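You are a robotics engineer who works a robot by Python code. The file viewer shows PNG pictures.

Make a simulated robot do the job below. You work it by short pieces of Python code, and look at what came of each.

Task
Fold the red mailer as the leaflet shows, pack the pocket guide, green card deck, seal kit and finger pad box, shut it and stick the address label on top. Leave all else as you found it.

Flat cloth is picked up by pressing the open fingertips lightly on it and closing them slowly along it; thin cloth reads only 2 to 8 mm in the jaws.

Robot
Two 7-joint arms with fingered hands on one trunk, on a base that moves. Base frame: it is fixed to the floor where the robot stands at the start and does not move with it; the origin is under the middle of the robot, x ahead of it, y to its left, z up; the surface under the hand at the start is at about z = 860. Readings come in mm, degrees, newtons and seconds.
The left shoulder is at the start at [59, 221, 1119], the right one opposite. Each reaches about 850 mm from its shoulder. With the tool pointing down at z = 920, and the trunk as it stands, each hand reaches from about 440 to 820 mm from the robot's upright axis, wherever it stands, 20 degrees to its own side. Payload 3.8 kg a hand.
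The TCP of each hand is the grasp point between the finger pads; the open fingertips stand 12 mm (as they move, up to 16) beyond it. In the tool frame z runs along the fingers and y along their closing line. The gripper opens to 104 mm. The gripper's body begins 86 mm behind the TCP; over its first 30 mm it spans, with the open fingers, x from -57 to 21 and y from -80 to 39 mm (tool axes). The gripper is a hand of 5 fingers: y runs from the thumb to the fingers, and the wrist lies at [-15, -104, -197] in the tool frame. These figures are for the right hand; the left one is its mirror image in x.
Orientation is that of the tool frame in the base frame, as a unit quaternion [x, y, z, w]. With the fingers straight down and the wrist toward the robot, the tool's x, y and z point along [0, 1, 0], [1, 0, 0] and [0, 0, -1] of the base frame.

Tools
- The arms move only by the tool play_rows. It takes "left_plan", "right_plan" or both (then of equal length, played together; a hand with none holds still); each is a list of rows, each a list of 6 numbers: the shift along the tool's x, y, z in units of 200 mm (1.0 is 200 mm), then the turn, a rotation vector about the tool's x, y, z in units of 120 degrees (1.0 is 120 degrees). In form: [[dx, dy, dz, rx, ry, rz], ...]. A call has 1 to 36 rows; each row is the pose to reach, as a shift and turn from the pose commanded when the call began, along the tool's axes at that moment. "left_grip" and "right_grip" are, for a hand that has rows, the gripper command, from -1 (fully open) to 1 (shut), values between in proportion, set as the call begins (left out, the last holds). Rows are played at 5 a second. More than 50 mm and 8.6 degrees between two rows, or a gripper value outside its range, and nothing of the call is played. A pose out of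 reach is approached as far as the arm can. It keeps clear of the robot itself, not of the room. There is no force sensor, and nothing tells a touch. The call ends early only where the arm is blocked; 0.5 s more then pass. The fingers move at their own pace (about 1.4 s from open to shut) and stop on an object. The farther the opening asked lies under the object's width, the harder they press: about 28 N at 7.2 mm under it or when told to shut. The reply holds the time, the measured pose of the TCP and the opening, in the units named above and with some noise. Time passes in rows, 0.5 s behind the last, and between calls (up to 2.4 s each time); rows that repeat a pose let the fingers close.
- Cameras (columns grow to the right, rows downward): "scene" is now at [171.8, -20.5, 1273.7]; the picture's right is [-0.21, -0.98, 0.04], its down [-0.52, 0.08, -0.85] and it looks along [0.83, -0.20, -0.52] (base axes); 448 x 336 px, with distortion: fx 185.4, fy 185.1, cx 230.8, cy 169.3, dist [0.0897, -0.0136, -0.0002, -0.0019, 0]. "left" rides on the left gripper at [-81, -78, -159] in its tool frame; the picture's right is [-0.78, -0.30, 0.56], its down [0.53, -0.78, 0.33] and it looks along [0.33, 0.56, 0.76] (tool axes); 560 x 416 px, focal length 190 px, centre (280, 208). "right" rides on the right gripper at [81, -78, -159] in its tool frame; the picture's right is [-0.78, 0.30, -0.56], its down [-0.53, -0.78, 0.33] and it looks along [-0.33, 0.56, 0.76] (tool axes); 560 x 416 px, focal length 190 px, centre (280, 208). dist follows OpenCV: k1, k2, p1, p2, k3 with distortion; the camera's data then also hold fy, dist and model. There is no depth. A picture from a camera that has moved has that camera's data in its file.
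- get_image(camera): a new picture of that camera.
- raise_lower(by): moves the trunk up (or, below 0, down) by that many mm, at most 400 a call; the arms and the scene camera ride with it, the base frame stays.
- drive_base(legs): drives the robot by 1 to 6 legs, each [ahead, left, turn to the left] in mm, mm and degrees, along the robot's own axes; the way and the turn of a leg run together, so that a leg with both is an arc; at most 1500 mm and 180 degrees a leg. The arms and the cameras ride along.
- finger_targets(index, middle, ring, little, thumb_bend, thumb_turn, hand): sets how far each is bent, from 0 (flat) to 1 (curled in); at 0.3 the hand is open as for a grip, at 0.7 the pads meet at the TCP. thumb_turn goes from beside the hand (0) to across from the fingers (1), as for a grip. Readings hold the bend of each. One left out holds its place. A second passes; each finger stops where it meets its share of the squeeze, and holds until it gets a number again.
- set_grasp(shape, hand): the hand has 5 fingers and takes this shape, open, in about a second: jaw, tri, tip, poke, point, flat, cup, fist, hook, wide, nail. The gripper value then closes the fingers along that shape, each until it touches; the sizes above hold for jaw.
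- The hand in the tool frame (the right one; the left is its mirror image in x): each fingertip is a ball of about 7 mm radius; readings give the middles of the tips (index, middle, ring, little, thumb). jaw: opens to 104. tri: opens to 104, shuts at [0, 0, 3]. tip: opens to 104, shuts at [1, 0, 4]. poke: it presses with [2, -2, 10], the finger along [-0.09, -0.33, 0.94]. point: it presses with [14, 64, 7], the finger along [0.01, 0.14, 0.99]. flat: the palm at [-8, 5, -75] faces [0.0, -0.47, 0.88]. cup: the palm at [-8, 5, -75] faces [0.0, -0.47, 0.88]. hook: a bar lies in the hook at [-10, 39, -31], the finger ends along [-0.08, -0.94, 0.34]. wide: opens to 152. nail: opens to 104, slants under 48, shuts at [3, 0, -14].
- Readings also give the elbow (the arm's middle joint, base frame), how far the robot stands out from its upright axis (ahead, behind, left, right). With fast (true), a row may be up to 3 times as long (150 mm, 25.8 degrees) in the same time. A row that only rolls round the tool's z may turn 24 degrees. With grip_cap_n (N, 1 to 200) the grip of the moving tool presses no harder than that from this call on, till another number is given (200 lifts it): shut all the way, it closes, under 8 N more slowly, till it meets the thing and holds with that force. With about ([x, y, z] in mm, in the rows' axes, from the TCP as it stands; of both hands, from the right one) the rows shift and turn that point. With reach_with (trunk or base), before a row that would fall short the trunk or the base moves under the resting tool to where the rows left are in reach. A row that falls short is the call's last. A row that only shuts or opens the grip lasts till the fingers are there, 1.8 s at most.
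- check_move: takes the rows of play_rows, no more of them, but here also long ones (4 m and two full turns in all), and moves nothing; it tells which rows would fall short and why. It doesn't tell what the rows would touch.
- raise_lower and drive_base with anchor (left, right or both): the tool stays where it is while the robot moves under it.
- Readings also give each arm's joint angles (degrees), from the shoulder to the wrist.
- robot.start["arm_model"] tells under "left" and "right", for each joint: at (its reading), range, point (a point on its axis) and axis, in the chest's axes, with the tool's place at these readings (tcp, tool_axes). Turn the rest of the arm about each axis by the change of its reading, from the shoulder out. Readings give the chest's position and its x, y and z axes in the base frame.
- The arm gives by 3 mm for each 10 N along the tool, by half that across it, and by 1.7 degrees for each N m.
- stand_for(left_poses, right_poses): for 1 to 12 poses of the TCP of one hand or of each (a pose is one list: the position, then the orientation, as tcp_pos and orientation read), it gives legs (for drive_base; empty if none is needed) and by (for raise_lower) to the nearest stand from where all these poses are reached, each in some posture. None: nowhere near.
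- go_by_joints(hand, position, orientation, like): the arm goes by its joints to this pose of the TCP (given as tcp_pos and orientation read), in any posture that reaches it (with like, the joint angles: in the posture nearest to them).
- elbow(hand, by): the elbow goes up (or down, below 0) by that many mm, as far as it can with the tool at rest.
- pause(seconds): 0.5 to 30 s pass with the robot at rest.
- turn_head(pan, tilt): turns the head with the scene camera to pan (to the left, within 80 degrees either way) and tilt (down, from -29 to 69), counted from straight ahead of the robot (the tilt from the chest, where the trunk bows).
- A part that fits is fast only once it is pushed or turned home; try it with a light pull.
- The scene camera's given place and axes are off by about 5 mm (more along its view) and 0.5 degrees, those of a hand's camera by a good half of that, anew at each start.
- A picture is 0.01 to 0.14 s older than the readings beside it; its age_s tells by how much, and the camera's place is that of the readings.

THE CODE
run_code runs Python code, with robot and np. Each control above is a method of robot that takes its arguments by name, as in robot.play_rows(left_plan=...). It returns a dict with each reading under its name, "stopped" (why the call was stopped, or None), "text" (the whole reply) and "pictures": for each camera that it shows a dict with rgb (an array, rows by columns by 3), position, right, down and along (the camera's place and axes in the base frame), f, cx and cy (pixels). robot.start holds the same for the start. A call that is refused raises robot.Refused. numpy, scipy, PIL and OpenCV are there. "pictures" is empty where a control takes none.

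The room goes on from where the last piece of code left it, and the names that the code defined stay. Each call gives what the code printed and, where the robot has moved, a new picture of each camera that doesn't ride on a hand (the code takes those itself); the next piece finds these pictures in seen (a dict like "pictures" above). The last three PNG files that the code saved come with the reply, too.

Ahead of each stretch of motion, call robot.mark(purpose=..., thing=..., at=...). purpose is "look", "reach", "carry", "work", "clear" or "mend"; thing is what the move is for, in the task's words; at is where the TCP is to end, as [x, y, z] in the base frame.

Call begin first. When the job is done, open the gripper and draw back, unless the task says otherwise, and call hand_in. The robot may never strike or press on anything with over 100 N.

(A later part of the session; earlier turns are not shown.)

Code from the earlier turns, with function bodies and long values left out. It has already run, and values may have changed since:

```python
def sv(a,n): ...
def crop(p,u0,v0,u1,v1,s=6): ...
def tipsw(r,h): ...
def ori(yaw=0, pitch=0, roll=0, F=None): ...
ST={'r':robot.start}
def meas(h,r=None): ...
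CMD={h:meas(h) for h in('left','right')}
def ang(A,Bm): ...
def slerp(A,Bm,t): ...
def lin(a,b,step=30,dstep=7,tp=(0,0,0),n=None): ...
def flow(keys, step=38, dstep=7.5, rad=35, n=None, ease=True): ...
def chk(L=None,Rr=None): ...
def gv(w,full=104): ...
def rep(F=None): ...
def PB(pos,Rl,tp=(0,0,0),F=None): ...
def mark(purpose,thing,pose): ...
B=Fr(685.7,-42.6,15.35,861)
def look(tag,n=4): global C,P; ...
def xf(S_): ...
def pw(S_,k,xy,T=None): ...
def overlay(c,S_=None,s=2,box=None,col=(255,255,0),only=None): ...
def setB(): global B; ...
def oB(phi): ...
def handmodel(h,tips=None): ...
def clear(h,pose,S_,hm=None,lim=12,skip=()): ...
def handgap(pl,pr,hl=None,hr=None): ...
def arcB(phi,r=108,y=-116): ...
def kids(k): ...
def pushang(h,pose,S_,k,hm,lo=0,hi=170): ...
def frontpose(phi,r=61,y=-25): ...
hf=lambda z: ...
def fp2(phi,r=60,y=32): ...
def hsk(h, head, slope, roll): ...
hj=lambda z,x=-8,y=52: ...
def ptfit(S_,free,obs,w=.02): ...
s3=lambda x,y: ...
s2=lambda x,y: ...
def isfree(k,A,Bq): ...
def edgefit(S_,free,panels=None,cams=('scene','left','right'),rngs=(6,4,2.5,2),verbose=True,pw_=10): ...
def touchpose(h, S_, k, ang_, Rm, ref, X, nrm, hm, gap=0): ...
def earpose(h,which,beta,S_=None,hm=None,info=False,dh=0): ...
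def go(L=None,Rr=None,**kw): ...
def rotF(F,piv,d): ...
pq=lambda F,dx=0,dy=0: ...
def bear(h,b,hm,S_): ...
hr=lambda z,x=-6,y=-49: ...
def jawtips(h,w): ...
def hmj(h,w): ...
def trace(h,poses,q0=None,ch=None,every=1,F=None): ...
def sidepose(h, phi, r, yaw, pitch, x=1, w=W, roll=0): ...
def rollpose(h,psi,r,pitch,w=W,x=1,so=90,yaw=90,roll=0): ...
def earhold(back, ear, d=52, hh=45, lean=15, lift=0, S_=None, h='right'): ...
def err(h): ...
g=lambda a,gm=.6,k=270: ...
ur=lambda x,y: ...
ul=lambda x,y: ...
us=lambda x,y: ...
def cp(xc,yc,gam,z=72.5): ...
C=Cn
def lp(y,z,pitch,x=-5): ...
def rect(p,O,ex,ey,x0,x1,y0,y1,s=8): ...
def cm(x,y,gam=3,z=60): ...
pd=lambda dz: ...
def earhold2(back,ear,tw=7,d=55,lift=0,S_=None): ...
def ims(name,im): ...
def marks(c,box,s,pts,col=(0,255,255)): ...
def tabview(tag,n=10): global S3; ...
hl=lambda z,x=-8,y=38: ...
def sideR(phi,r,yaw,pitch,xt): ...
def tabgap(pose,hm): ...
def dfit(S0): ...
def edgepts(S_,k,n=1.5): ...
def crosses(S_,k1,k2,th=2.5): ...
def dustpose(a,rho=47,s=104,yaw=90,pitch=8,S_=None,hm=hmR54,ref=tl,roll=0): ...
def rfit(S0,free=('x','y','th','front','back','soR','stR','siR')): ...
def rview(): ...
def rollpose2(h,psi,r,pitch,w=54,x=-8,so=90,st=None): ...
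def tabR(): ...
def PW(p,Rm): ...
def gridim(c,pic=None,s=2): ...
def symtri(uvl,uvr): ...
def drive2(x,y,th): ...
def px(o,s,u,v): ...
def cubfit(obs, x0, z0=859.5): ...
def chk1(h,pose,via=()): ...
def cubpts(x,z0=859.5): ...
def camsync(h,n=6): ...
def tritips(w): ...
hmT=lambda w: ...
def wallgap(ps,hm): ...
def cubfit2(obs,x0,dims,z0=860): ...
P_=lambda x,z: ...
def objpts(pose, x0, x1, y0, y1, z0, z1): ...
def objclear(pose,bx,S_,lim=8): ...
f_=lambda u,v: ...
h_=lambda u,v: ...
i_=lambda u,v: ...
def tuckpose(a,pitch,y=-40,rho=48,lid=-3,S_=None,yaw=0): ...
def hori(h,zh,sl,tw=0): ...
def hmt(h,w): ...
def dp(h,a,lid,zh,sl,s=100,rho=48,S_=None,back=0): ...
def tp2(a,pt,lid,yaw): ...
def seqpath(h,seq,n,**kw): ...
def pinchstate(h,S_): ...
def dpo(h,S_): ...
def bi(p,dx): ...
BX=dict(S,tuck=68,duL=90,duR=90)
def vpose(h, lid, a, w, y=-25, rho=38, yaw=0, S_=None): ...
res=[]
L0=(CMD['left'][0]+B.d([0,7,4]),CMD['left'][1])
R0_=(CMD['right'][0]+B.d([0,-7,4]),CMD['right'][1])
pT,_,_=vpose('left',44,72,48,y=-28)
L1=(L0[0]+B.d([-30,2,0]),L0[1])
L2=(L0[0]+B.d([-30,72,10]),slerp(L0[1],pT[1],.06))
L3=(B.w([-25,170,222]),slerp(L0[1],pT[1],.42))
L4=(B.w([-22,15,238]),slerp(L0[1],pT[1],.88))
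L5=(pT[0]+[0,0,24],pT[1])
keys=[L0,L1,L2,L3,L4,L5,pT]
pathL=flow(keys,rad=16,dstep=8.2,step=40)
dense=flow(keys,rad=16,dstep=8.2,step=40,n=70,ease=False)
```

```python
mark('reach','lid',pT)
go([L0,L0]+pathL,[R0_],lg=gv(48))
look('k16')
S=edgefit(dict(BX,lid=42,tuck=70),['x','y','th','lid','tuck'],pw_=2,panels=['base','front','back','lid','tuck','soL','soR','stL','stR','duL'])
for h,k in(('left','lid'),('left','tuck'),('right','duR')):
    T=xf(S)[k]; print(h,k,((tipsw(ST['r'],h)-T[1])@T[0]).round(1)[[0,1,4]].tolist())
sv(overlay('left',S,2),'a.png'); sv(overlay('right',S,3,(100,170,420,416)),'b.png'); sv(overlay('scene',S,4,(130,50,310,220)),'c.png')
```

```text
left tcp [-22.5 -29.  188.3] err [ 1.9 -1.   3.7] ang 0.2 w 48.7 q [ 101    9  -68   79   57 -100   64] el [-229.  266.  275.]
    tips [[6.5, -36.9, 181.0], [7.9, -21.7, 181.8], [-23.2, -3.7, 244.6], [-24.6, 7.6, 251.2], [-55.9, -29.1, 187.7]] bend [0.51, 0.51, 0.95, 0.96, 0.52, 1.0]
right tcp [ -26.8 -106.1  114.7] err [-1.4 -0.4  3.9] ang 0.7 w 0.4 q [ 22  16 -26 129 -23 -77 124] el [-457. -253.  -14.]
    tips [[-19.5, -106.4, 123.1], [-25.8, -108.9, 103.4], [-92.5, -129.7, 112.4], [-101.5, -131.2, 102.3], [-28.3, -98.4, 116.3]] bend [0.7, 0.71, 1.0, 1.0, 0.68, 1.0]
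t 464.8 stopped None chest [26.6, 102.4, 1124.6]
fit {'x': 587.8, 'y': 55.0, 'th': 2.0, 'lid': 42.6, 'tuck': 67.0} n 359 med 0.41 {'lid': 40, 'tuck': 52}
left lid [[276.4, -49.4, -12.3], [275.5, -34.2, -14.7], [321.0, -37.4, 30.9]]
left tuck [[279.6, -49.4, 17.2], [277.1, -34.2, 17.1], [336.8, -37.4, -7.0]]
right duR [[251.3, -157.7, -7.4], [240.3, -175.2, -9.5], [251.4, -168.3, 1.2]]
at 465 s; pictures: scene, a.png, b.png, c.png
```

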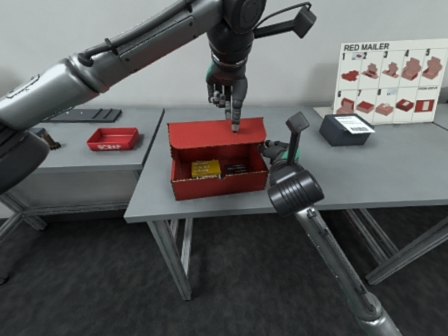

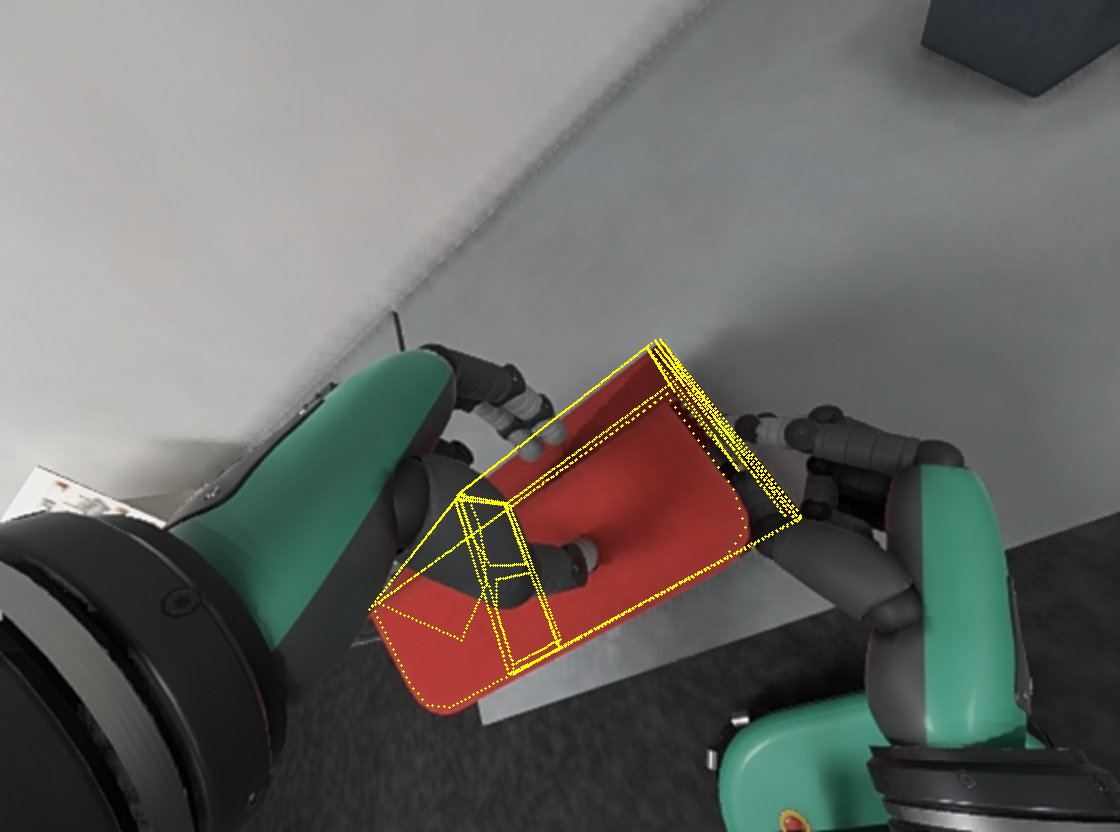

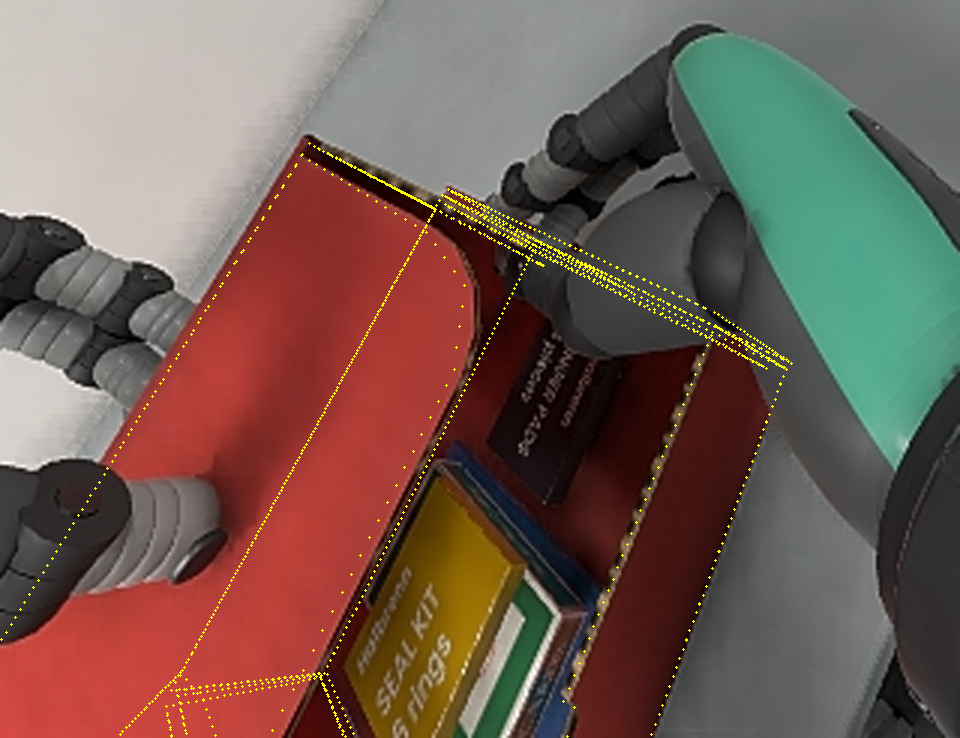

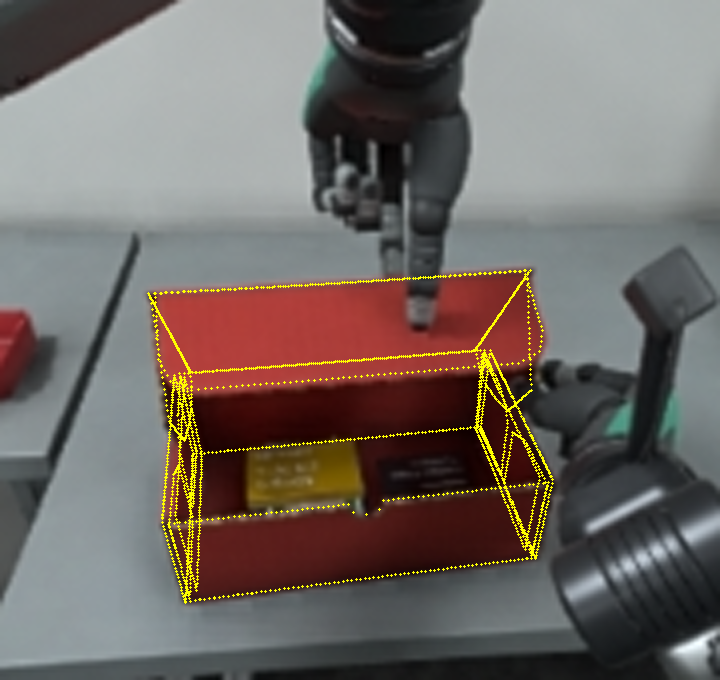

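```python
BX=dict(S); setB()
hm=hmt('right',72); tp=tritips(72)[0]
Rm=ori(66,6,0)
for x in np.arange(100,85,-.5):
    pS=PB([x,-62,58],Rm,tp=tp); c=clear('right',pS,dict(BX,lid=55),hm,lim=1.5)
    if c: break
print(x,c,B.l(pS[0]).round(),clear('right',pS,dict(BX,lid=52),hm,lim=16),clear('right',pS,dict(BX,lid=93,tuck=90),hm,lim=16))
Rc=CMD['right']; A=ang(Rc[1],pS[1]); print(A)
keys=[Rc,(Rc[0]+B.d([-28,-2,0]),Rc[1]),(Rc[0]+B.d([-30,-82,10]),slerp(Rc[1],pS[1],.06)),(B.w([30,-200,125]),slerp(Rc[1],pS[1],.5)),(pS[0]+B.d([26,-45,36]),slerp(Rc[1],pS[1],.95)),(pS[0]+B.d([14,0,2]),pS[1]),pS]
pathR=flow(keys,rad=16,dstep=8.2,step=40); n=len(pathR); print(n)
pl1=vpose('left',52,70,48,y=-36)[0]; pl1=(pl1[0]+B.d([-2,0,-2]),pl1[1])
pathL=[CMD['left']]*5+flow([CMD['left'],pl1],n=7)
pathL+= [pl1]*(n-len(pathL))
dense=flow(keys,rad=16,dstep=8.2,step=40,n=80,ease=False)
for i,p in enumerate(dense[2:-3]):
    for l in ((42,) if i<22 else (42,52)):
        c=clear('right',p,dict(BX,lid=l),hm,lim=8)
        if c: print(i,l,B.l(p[0]).round(),c)
print([handgap(a,b,hmt('left',48),hm) for a,b in zip(pathL,pathR)][::3])
for k in((58,103),(64,103),(70,100)): print(handgap(vpose('left',*k,48,y=-36)[0],pS,hmt('left',48),hm))
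q=trace('right',pathR,every=3)
chk(pathL,pathR)
```

```text
89.5 {'back': ('index3', 1)} [  80. -104.   58.] {'back': ('index3', 1), 'lid': ('index2', 2), 'beR': ('thumb2', 12), 'soR': ('thumb2', 8), 'stR': ('thumb2', 9), 'duR': ('thumb1', 14)} {'back': ('index3', 1), 'lid': ('index2', 2), 'beR': ('thumb2', 12), 'soR': ('thumb2', 8), 'stR': ('thumb2', 9)}
146.48658124836805
22
[('thumb3', 'thumb3', 62), ('cam', 'cam', 110), ('cam', 'cam', 97), ('cam', 'cam', 83), ('cam', 'cam', 86), ('cam', 'cam', 95), ('cam', 'cam', 110), ('index2', 'palm', 78)]
('index2', 'palm', 74)
('index2', 'palm', 81)
('palm', 'cam', 86)
0 [ -44. -117.  111.] [ 16  10 -22 132 -26 -75 116] e 0.0 el [-491. -201.  -27.]
3 [ -48. -198.  121.] [ 11  20  -2 135   4 -62  95] e 0.0 el [-522. -257.  -17.]
6 [ -16. -199.  123.] [ 17  35  -2 124  30 -49  74] e 0.0 el [-502. -331.   25.]
9 [  16. -200.  124.] [ 33  50 -15 108  62 -39  42] e 0.0 el [-465. -386.   92.]
12 [  45. -190.  119.] [ 51  45 -24  90  84 -50   3] e 0.0 el [-404. -371.  113.]
15 [  73. -172.  108.] [ 67  34 -30  69  88 -66 -26] e 0.0 el [-337. -330.  142.]
18 [ 101. -153.   97.] [ 85  20 -40  39  88 -78 -53] e 0.0 el [-278. -271.  207.]
21 [  80. -104.   58.] [ 82  20 -48  48  87 -77 -55] e 0.0 el [-279. -263.  189.]
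CHECK every row is in reach
left fingertips at the last pose, as now bent (base frame): [[581.0, 10.0, 1026.0], [581.0, 26.0, 1026.0], [541.0, 41.0, 1085.0], [540.0, 52.0, 1091.0], [517.0, 15.0, 1026.0]]
right fingertips at the last pose, as now bent (base frame): [[663.0, -41.0, 917.0], [682.0, -46.0, 918.0], [690.0, -67.0, 985.0], [700.0, -73.0, 990.0], [667.0, -54.0, 918.0]]
at 465 s; pictures: scene
```

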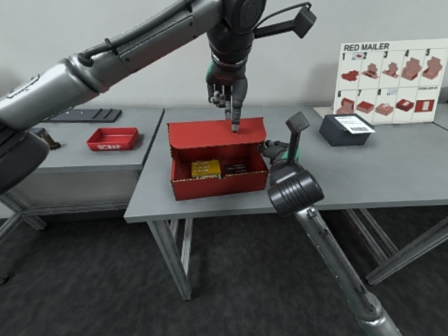

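```python
keys[-1]=(pS[0]+B.d([4,0,0]),pS[1]); keys[-2]=(pS[0]+B.d([18,-4,6]),pS[1])
pathR=[Rc]+flow(keys,rad=16,dstep=8.2,step=40); pathL=[CMD['left']]*6+flow([CMD['left'],pl1],n=7)
mark('reach','red mailer',keys[-1])
go(pathL,pathR,rg=gv(72))
look('k17')
S=edgefit(dict(BX,lid=51,tuck=70),['x','y','th','lid','tuck'],pw_=2,panels=['base','front','back','lid','tuck','soL','soR','stL','stR','duL','duR'])
for h,k in(('left','lid'),('left','tuck'),('right','back')):
    T=xf(S)[k]; print(h,k,((tipsw(ST['r'],h)-T[1])@T[0]).round(1)[[0,1,4]].tolist())
sv(overlay('left',S,2),'a.png'); sv(overlay('right',S,2),'b.png'); sv(overlay('scene',S,4,(130,50,310,220)),'c.png')
```

```text
left tcp [-38.7 -37.  169. ] err [ 1.9 -1.   1.3] ang 0.2 w 47.2 q [ 102   13  -74   91   54 -100   76] el [-201.  289.  275.]
    tips [[-9.1, -45.0, 165.2], [-7.8, -29.7, 166.1], [-46.0, -11.6, 224.7], [-48.2, -0.2, 231.1], [-70.6, -37.2, 166.1]] bend [0.51, 0.51, 0.95, 0.96, 0.52, 1.0]
right tcp [  85.2 -102.3   61.7] err [0.7 2.  3.5] ang 0.4 w 70.7 q [ 85  20 -53  45  93 -75 -56] el [-279. -264.  200.]
    tips [[94.1, -58.6, 62.5], [110.6, -66.1, 62.1], [102.4, -124.4, 117.0], [112.2, -130.6, 122.2], [68.0, -142.3, 53.9]] bend [0.42, 0.43, 0.95, 0.96, 0.43, 0.99]
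t 471.4 stopped None chest [26.1, 102.4, 1125.3]
fit {'x': 586.7, 'y': 55.2, 'th': 2.1, 'lid': 50.8, 'tuck': 64.7} n 509 med 0.63 {'lid': 25, 'tuck': 50}
left lid [[276.3, -45.2, -5.9], [276.0, -29.9, -7.5], [322.5, -37.3, 34.7]]
left tuck [[284.7, -45.2, 19.1], [283.1, -29.9, 18.8], [341.2, -37.3, -5.2]]
right back [[137.9, -58.9, -15.4], [138.4, -66.5, -31.9], [128.0, -142.6, 10.4]]
at 471 s; pictures: scene, a.png, b.png, c.png
```

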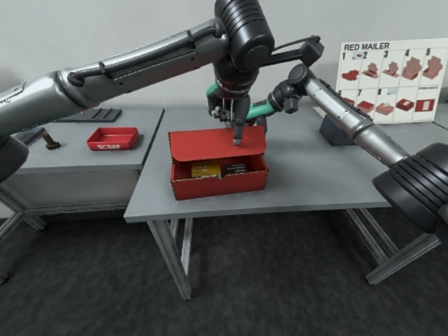

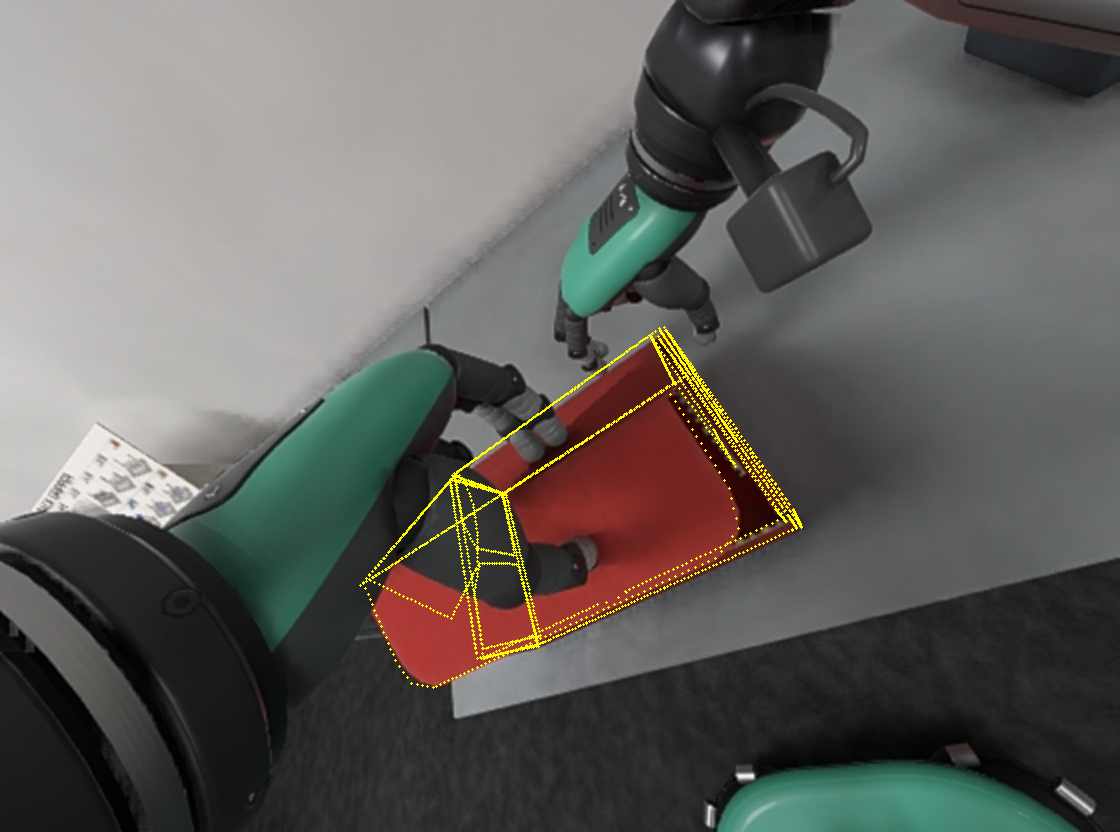

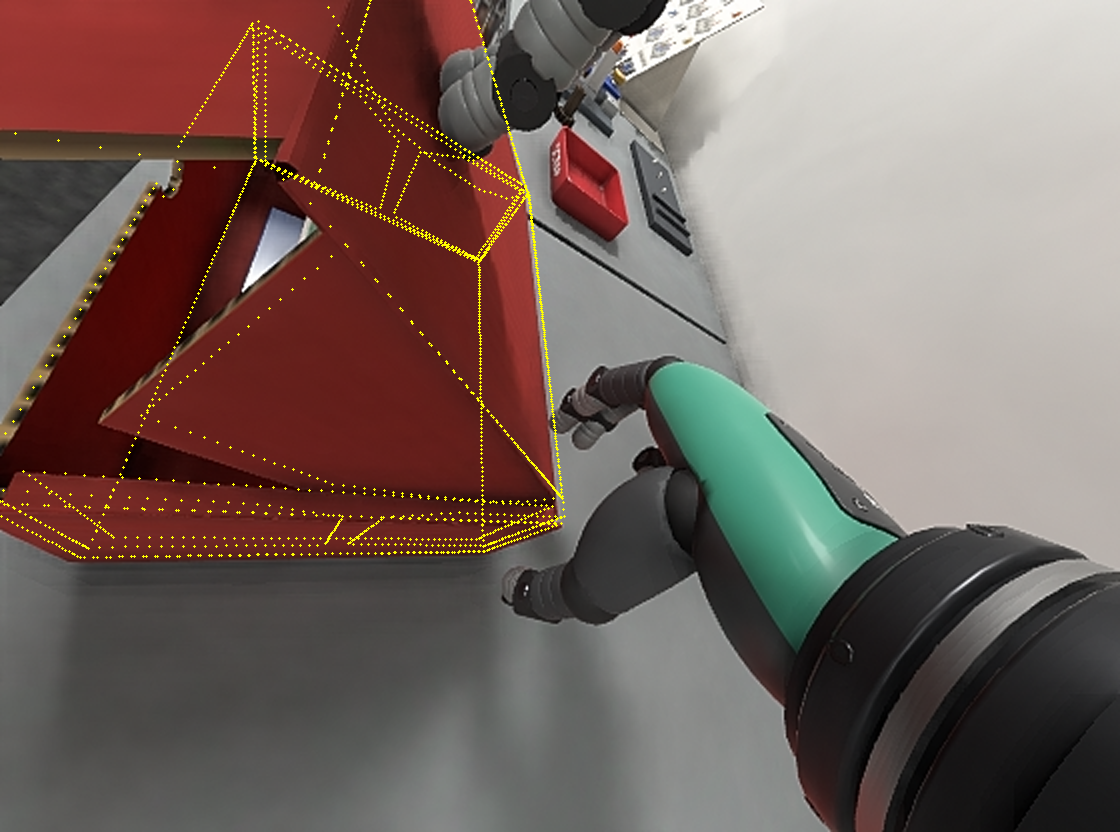

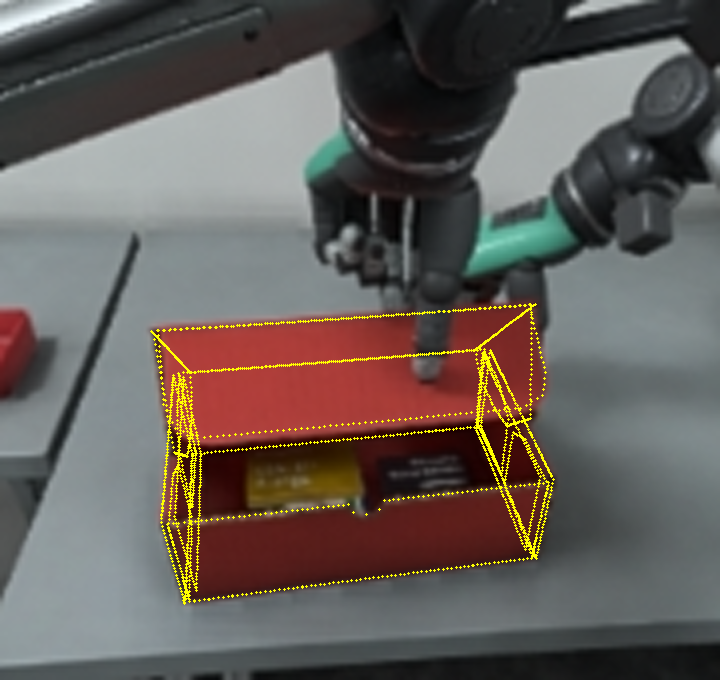

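```python
BX=dict(S,lid=52.5,tuck=67); setB()
def vp(lid,a,dx=0,dz=0,rho=40):
    p=vpose('left',lid,a,47,y=-37,rho=rho)[0]; return (p[0]+B.d([dx,0,dz]),p[1])
print(B.l(vp(52.5,67)[0]),B.l(CMD['left'][0]),ang(vp(52.5,67)[1],CMD['left'][1]))
pl=flow([CMD['left'],vp(53,78,0,-2),vp(54,90,2,-2),vp(56,102,4,-2)],step=6,dstep=4,rad=4)
Rs=(CMD['right'][0]+B.d([-6,0,-2]),CMD['right'][1]); Rs2=(Rs[0]+B.d([-6,0,0]),Rs[1])
pr=lin(CMD['right'],Rs,n=2); pr+=lin(Rs,Rs2,n=len(pl)); pl=[CMD['left']]*2+pl
mark('work','tuck flap',pl[-1])
go(pl,pr)
look('k18')
S=edgefit(dict(BX,lid=56,tuck=98),['x','y','th','lid','tuck'],pw_=2,panels=['base','front','back','lid','tuck','soL','soR','stL','stR','duL','duR'])
for h,k in(('left','lid'),('left','tuck'),('right','back')):
    T=xf(S)[k]; print(h,k,((tipsw(ST['r'],h)-T[1])@T[0]).round(1)[[0,1,4]].tolist())
sv(overlay('left',S,2),'a.png'); sv(overlay('right',S,2),'b.png'); sv(overlay('scene',S,4,(130,50,310,220)),'c.png')
```

```text
[-42.3 -37.  170.6] [-39.6 -36.2 167.7] 2.071968518388967
left tcp [-33.1 -36.2 149.9] err [-0.5  0.8  3.4] ang 0.4 w 50.1 q [100  16 -83 103  36 -97  86] el [-203.  303.  262.]
    tips [[-3.7, -44.3, 155.2], [-2.8, -27.4, 156.9], [-56.8, -10.8, 200.9], [-60.8, 0.6, 206.3], [-64.6, -36.5, 135.6]] bend [0.51, 0.52, 0.95, 0.96, 0.5, 1.0]
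right tcp [  72.8 -106.    58.8] err [-0.6 -1.3  2.6] ang 0.6 w 70.6 q [ 82  24 -53  53  92 -75 -53] el [-287. -280.  190.]
    tips [[84.6, -62.1, 60.0], [98.4, -69.9, 59.3], [90.0, -128.4, 113.9], [99.8, -134.7, 119.2], [55.4, -145.8, 50.9]] bend [0.42, 0.43, 0.95, 0.96, 0.43, 0.99]
t 473.6 stopped None chest [25.9, 102.3, 1125.3]
fit {'x': 585.6, 'y': 53.5, 'th': 1.5, 'lid': 56.0, 'tuck': 102.5} n 494 med 0.62 {'lid': 28, 'tuck': 40}
left lid [[264.6, -42.6, -12.9], [265.0, -25.7, -14.7], [301.5, -35.4, 39.4]]
left tuck [[295.4, -42.6, 37.7], [293.5, -25.7, 37.7], [338.5, -35.4, -9.6]]
right back [[135.0, -59.6, -6.8], [135.0, -67.3, -20.6], [124.4, -143.6, 21.2]]
at 474 s; pictures: scene, a.png, b.png, c.png
```

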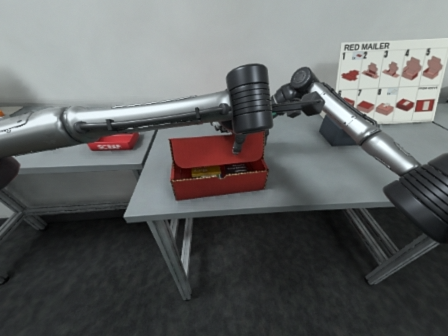

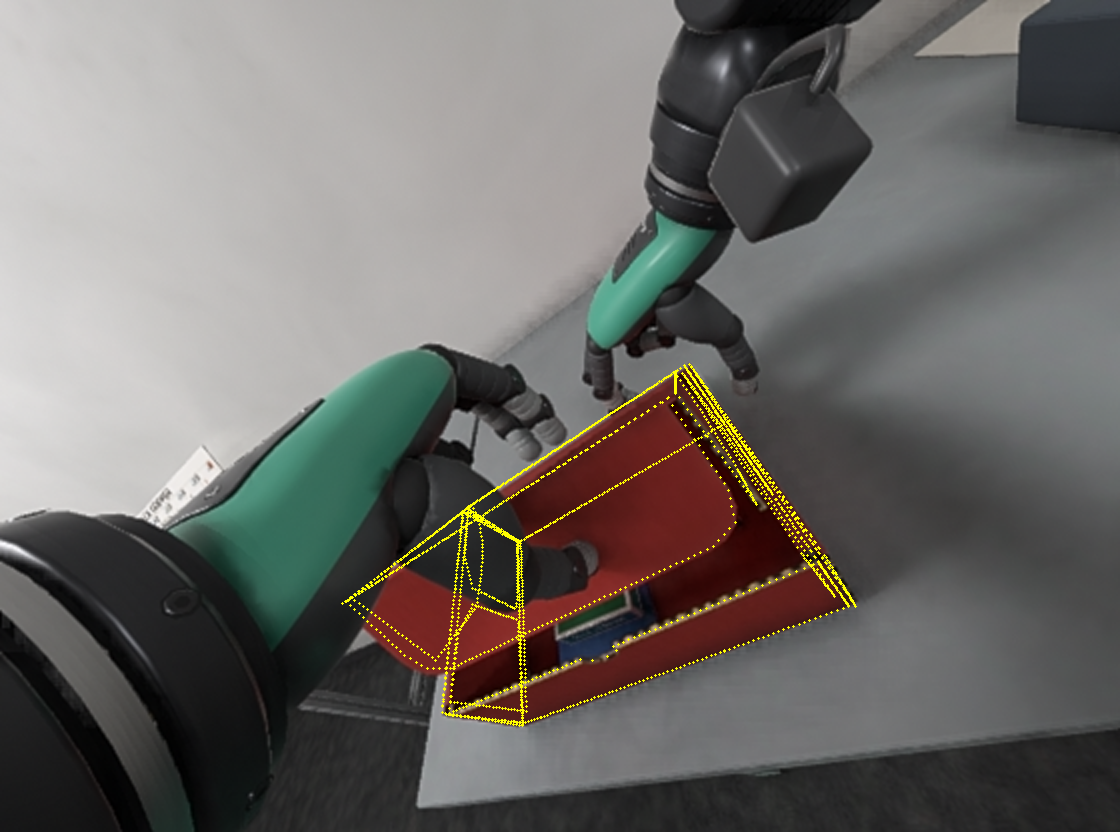

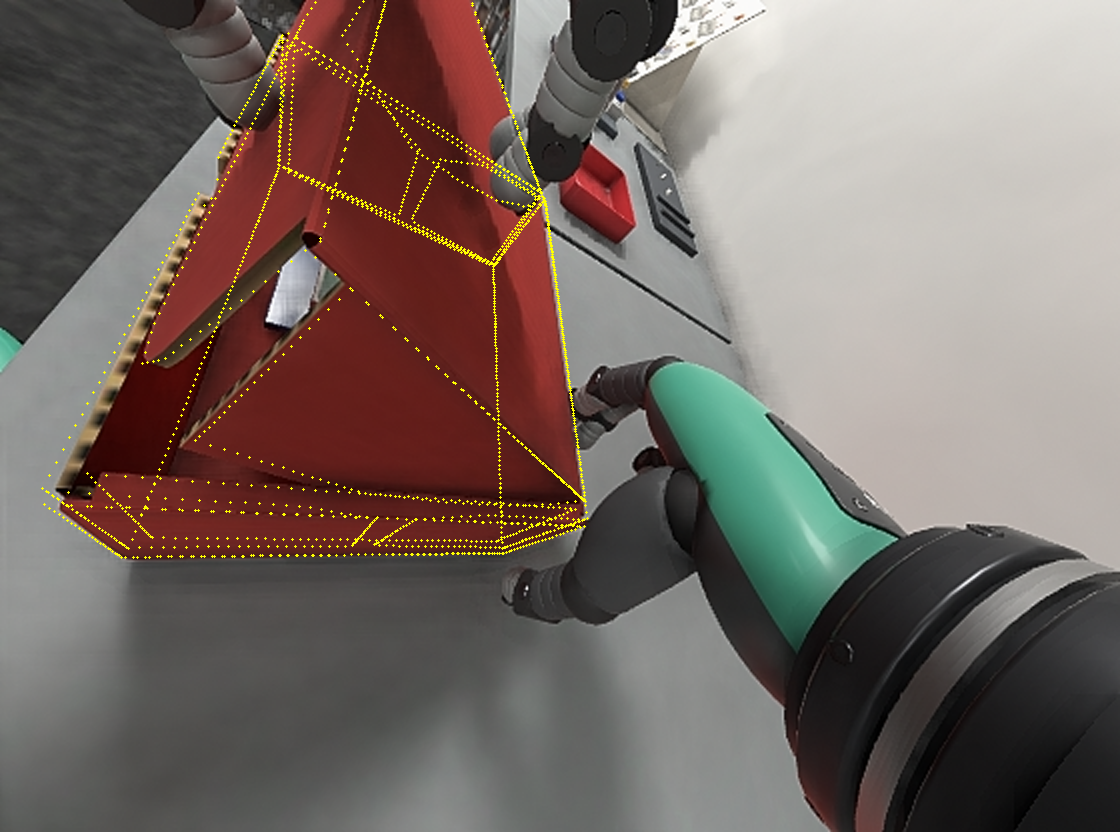

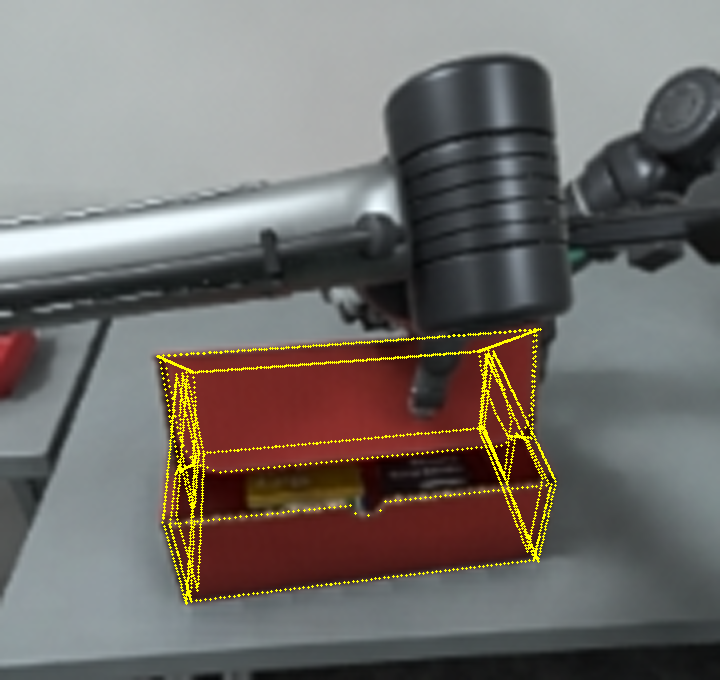

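```python
BX=dict(S,front=89.5); setB()
off=CMD['left'][0]-vp(56,102.5,rho=38.2)[0]; print(off@B.R)
def vq(l,a): p=vp(l,a,rho=38.2); return (p[0]+off,p[1])
ks=[(60,104),(65,104),(71,102)]
for l,a in ks: print(l,a,B.l(pw(dict(BX,lid=l,tuck=a),'tuck',np.array([369.5,0,-2.6]))).round(1),clear('left',vp(l,a,rho=38.2),dict(BX,lid=l,tuck=a),hmt('left',48),lim=14,skip=('lid','tuck')))
pl=flow([CMD['left']]+[vq(*k) for k in ks],step=7,dstep=4,rad=4)
mark('work','lid',pl[-1])
go(pl,None)
look('k19')
S=edgefit(dict(BX,lid=70,tuck=101),['x','y','th','lid','tuck'],pw_=2,panels=['base','front','back','lid','tuck','soL','soR','stL','stR','duL','duR'])
for h,k in(('left','lid'),('left','tuck'),('right','back')):
    T=xf(S)[k]; print(h,k,((tipsw(ST['r'],h)-T[1])@T[0]).round(1)[[0,1,4]].tolist())
sv(crop(C['left'],120,100,480,416,3),'a.png'); sv(crop(C['right'],0,0,360,330,3),'b.png'); sv(overlay('scene',S,4,(130,50,310,220)),'c.png')
```

```text
[ 3.9  1.4 -2.1]
60 104 [-69.4   0.   93.4] {}
65 104 [-70.2  -0.   80.2] {}
71 102 [-72.1  -0.   64.9] {'front': ('thumb3', 11)}
left tcp [-45.9 -37.5 115.3] err [-0.1 -1.9  1. ] ang 0.2 w 48.6 q [ 98  16 -93 111  20 -99  96] el [-202.  304.  245.]
    tips [[-18.4, -45.5, 126.9], [-18.0, -28.6, 128.7], [-80.3, -12.2, 159.8], [-85.4, -0.8, 164.3], [-72.2, -37.5, 97.4]] bend [0.51, 0.52, 0.95, 0.96, 0.51, 1.0]
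right tcp [  75.1 -103.1   59. ] err [-0.4 -0.8  2.8] ang 0.7 w 71.7 q [ 82  24 -53  53  92 -75 -52] el [-279. -281.  189.]
    tips [[84.4, -60.5, 60.4], [100.4, -66.8, 59.6], [92.5, -125.5, 114.1], [102.3, -131.7, 119.4], [58.0, -143.1, 51.1]] bend [0.42, 0.43, 0.95, 0.96, 0.43, 0.99]
t 475.6 stopped None chest [27.4, 103.0, 1122.7]
fit {'x': 583.7, 'y': 55.0, 'th': 1.9, 'lid': 70.4, 'tuck': 109.5} n 412 med 0.93 {'lid': 85, 'tuck': 5}
left lid [[260.5, -47.0, -8.8], [260.7, -30.1, -10.7], [298.8, -38.6, 39.0]]
left tuck [[305.2, -47.0, 40.4], [303.4, -30.1, 40.9], [337.6, -38.6, -11.6]]
right back [[135.3, -62.7, -6.2], [135.3, -69.2, -22.3], [124.6, -145.1, 20.3]]
at 476 s; pictures: scene, a.png, b.png, c.png
```

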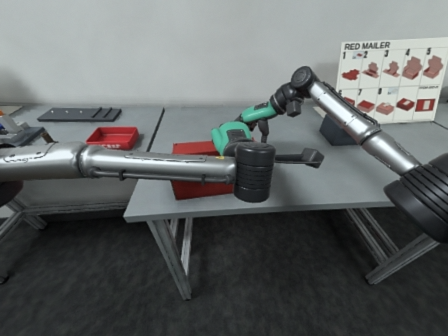

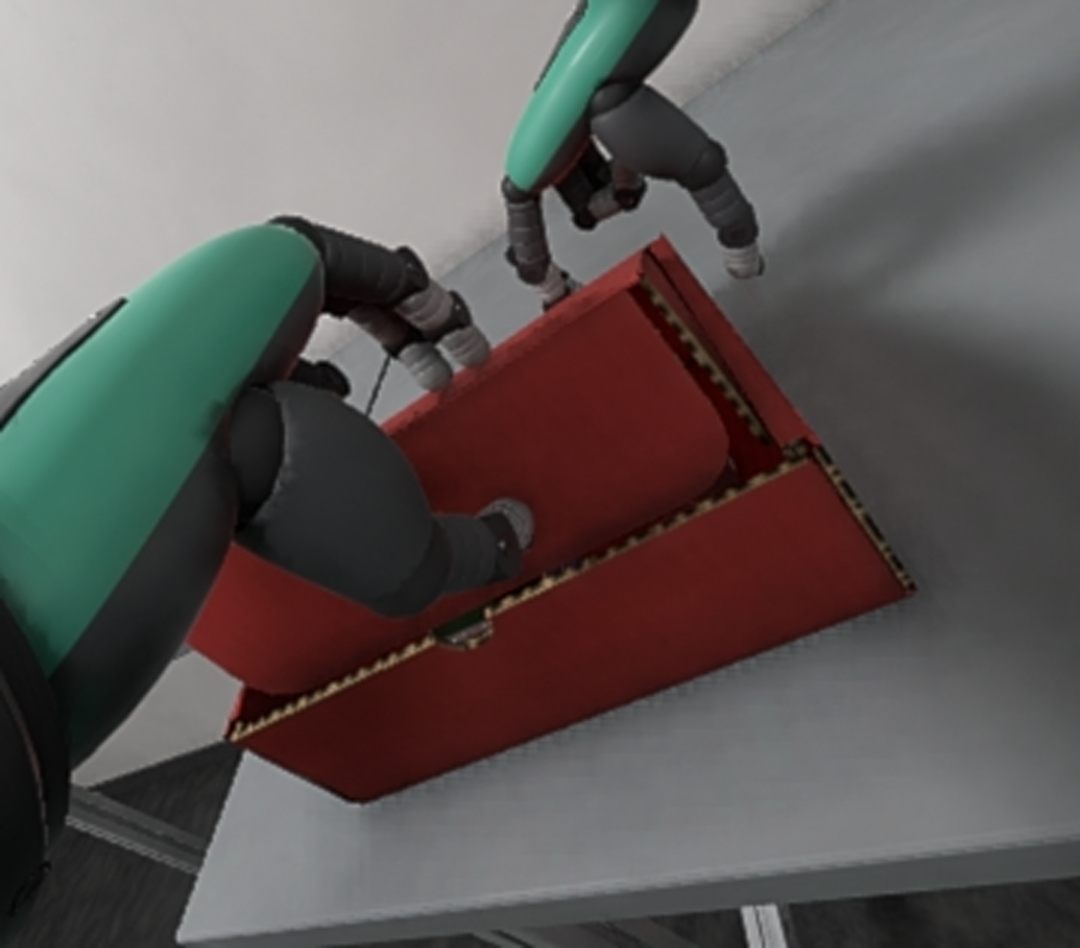

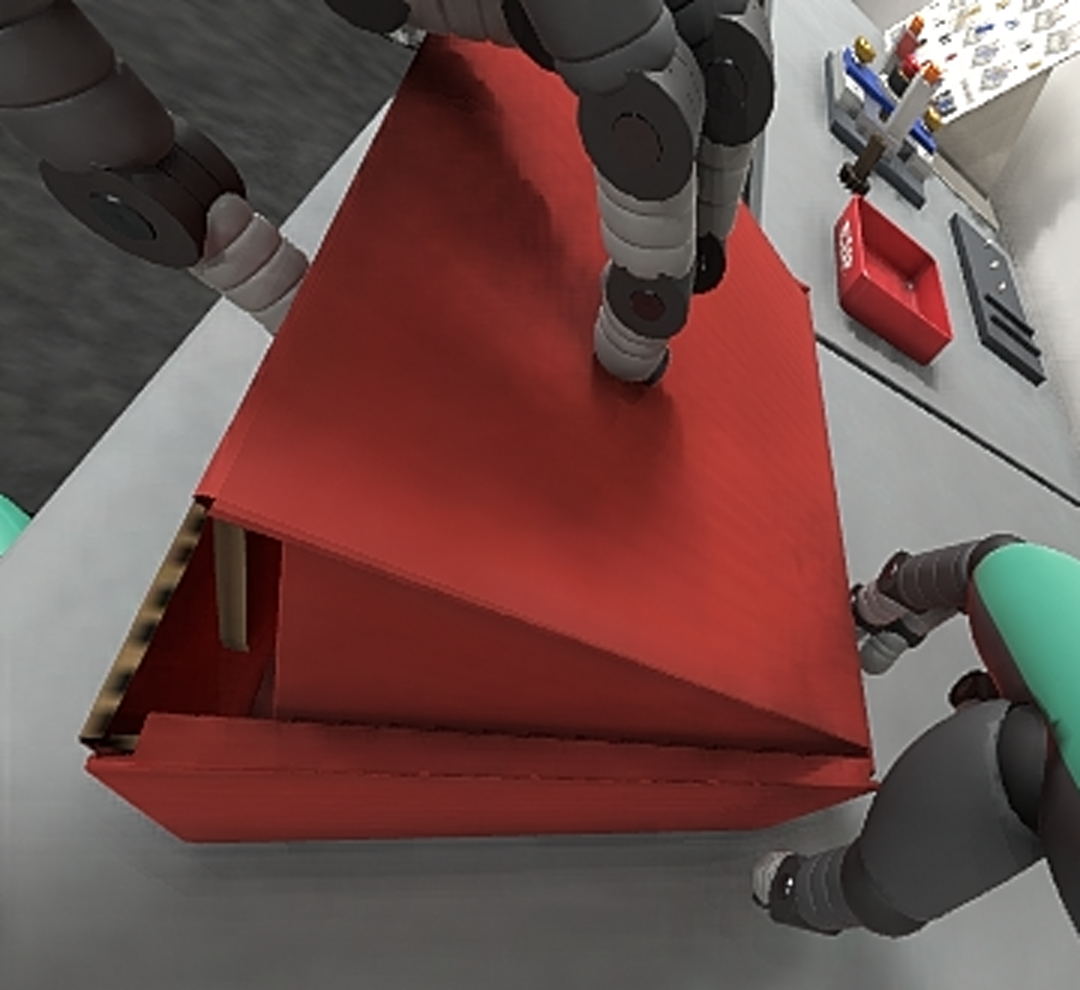

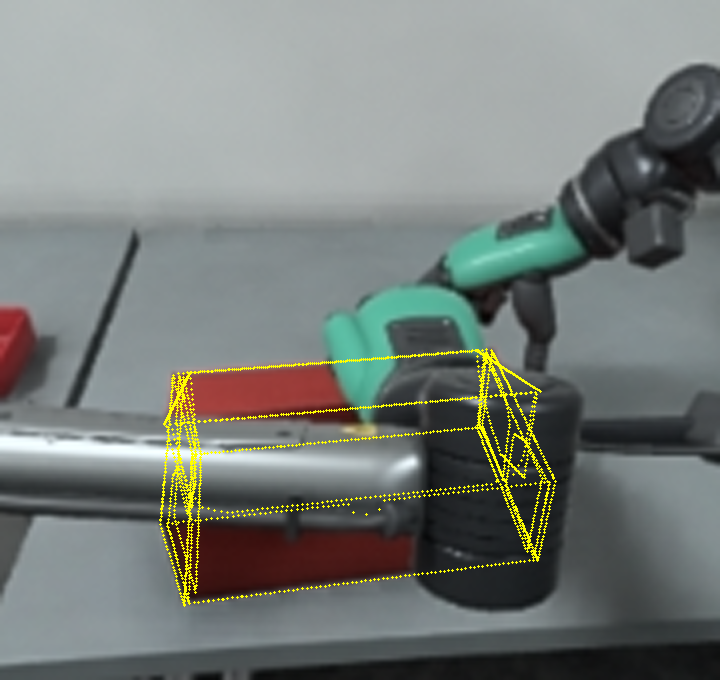

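```python
BX=dict(S,tuck=98); setB()
tipsL=np.array(ST['r']['left_fingertips']); tpL=tipsL[:2].mean(0); print(tpL)
tl2=tipsL.copy(); tl2[4]=[0,-60,2]; hmLo=handmodel('left',tl2)
def lidpose(l,pt): 
    X=pw(dict(BX,lid=l),'lid',np.array([260.6,-38.5,-9.7])); Rm=B.R@ori(0,pt,0); return (X-Rm@tpL,Rm)
pt0=np.degrees(np.arcsin((B.R.T@CMD['left'][1])[2,1])); off=CMD['left'][0]-lidpose(70.4,pt0)[0]; print(pt0,off@B.R)
ks=[(78,23),(86,19),(94.5,16)]
for l,pt in [(70.4,pt0)]+ks: print(l,B.l(lidpose(l,pt)[0]).round(),clear('left',lidpose(l,pt),dict(BX,lid=l,tuck=90+(93-l)*.4),hmLo,lim=16))
pl=flow([CMD['left']]+[(lidpose(*k)[0]+off,lidpose(*k)[1]) for k in ks],step=8,dstep=4,rad=4)
mark('work','lid',pl[-1])
ST['r']=robot.finger_targets(thumb_bend=.3,hand='left'); rep()
go(pl,None)
look('k20')
S=edgefit(dict(BX,lid=92,tuck=90),['x','y','th','lid'],pw_=2,panels=['base','front','back','soL','soR','stL','stR','lid'])
sv(crop(C['left'],120,100,480,416,3),'a.png'); sv(crop(C['right'],0,0,360,330,3),'b.png'); sv(overlay('scene',S,4,(130,50,310,220)),'c.png')
```

```text
[ 0.5 30.2  3.5]
30.89434734611415 [ 0.   2.1 -1. ]
70.4 [-44. -39. 115.] {'front': ('thumb3', 9), 'lid': ('index3', 0), 'tuck': ('ring2', 6)}
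78 [-52. -39. 106.] {'lid': ('index3', 0)}
86 [-56. -39.  93.] {'lid': ('index3', 0)}
94.5 [-59. -39.  79.] {'lid': ('index3', 0)}
left tcp [-42.6 -38.4 115.4] err [ 1.7 -1.5  1.1] ang 0.3 w 77.6 q [ 98  16 -93 111  20 -99  96] el [-201.  306.  246.]
    tips [[-15.1, -46.6, 127.0], [-14.6, -29.7, 128.9], [-76.9, -13.1, 159.9], [-82.0, -1.6, 164.3], [-93.2, -33.5, 83.9]] bend [0.51, 0.52, 0.95, 0.96, 0.33, 1.0]
right tcp [  75.7 -105.6   58.4] err [-0.9 -1.1  2.2] ang 0.4 w 70.8 q [ 82  24 -53  53  92 -75 -53] el [-285. -283.  191.]
    tips [[84.4, -63.5, 58.8], [101.0, -69.3, 58.9], [93.1, -127.8, 113.6], [102.9, -134.0, 118.8], [58.6, -145.5, 50.6]] bend [0.43, 0.43, 0.95, 0.96, 0.43, 0.99]
t 476.9 stopped None chest [27.6, 102.8, 1122.7]
left tcp [-58.4 -37.3  78.3] err [ 0.5 -0.4  0.5] ang 0.3 w 75.8 q [ 95  16 -88 108  32 -97  93] el [-203.  307.  232.]
    tips [[-28.8, -45.4, 82.4], [-25.7, -28.5, 84.1], [-80.2, -12.1, 130.2], [-84.0, -0.7, 135.8], [-114.9, -31.6, 61.4]] bend [0.51, 0.5, 0.95, 0.96, 0.34, 1.0]
right tcp [  75.3 -105.4   58.6] err [-1.3 -1.   2.4] ang 0.4 w 69.3 q [ 82  24 -53  53  92 -75 -53] el [-283. -280.  185.]
    tips [[85.1, -62.3, 59.6], [100.6, -69.1, 59.1], [92.7, -127.6, 113.8], [102.5, -133.8, 119.0], [58.2, -145.4, 50.8]] bend [0.43, 0.43, 0.95, 0.96, 0.43, 0.99]
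t 478.6 stopped None chest [27.6, 102.8, 1122.4]
fit {'x': 584.4, 'y': 55.9, 'th': 1.0, 'lid': -86.4} n 334 med 0.78 {'lid': 0}
at 479 s; pictures: scene, a.png, b.png, c.png
```

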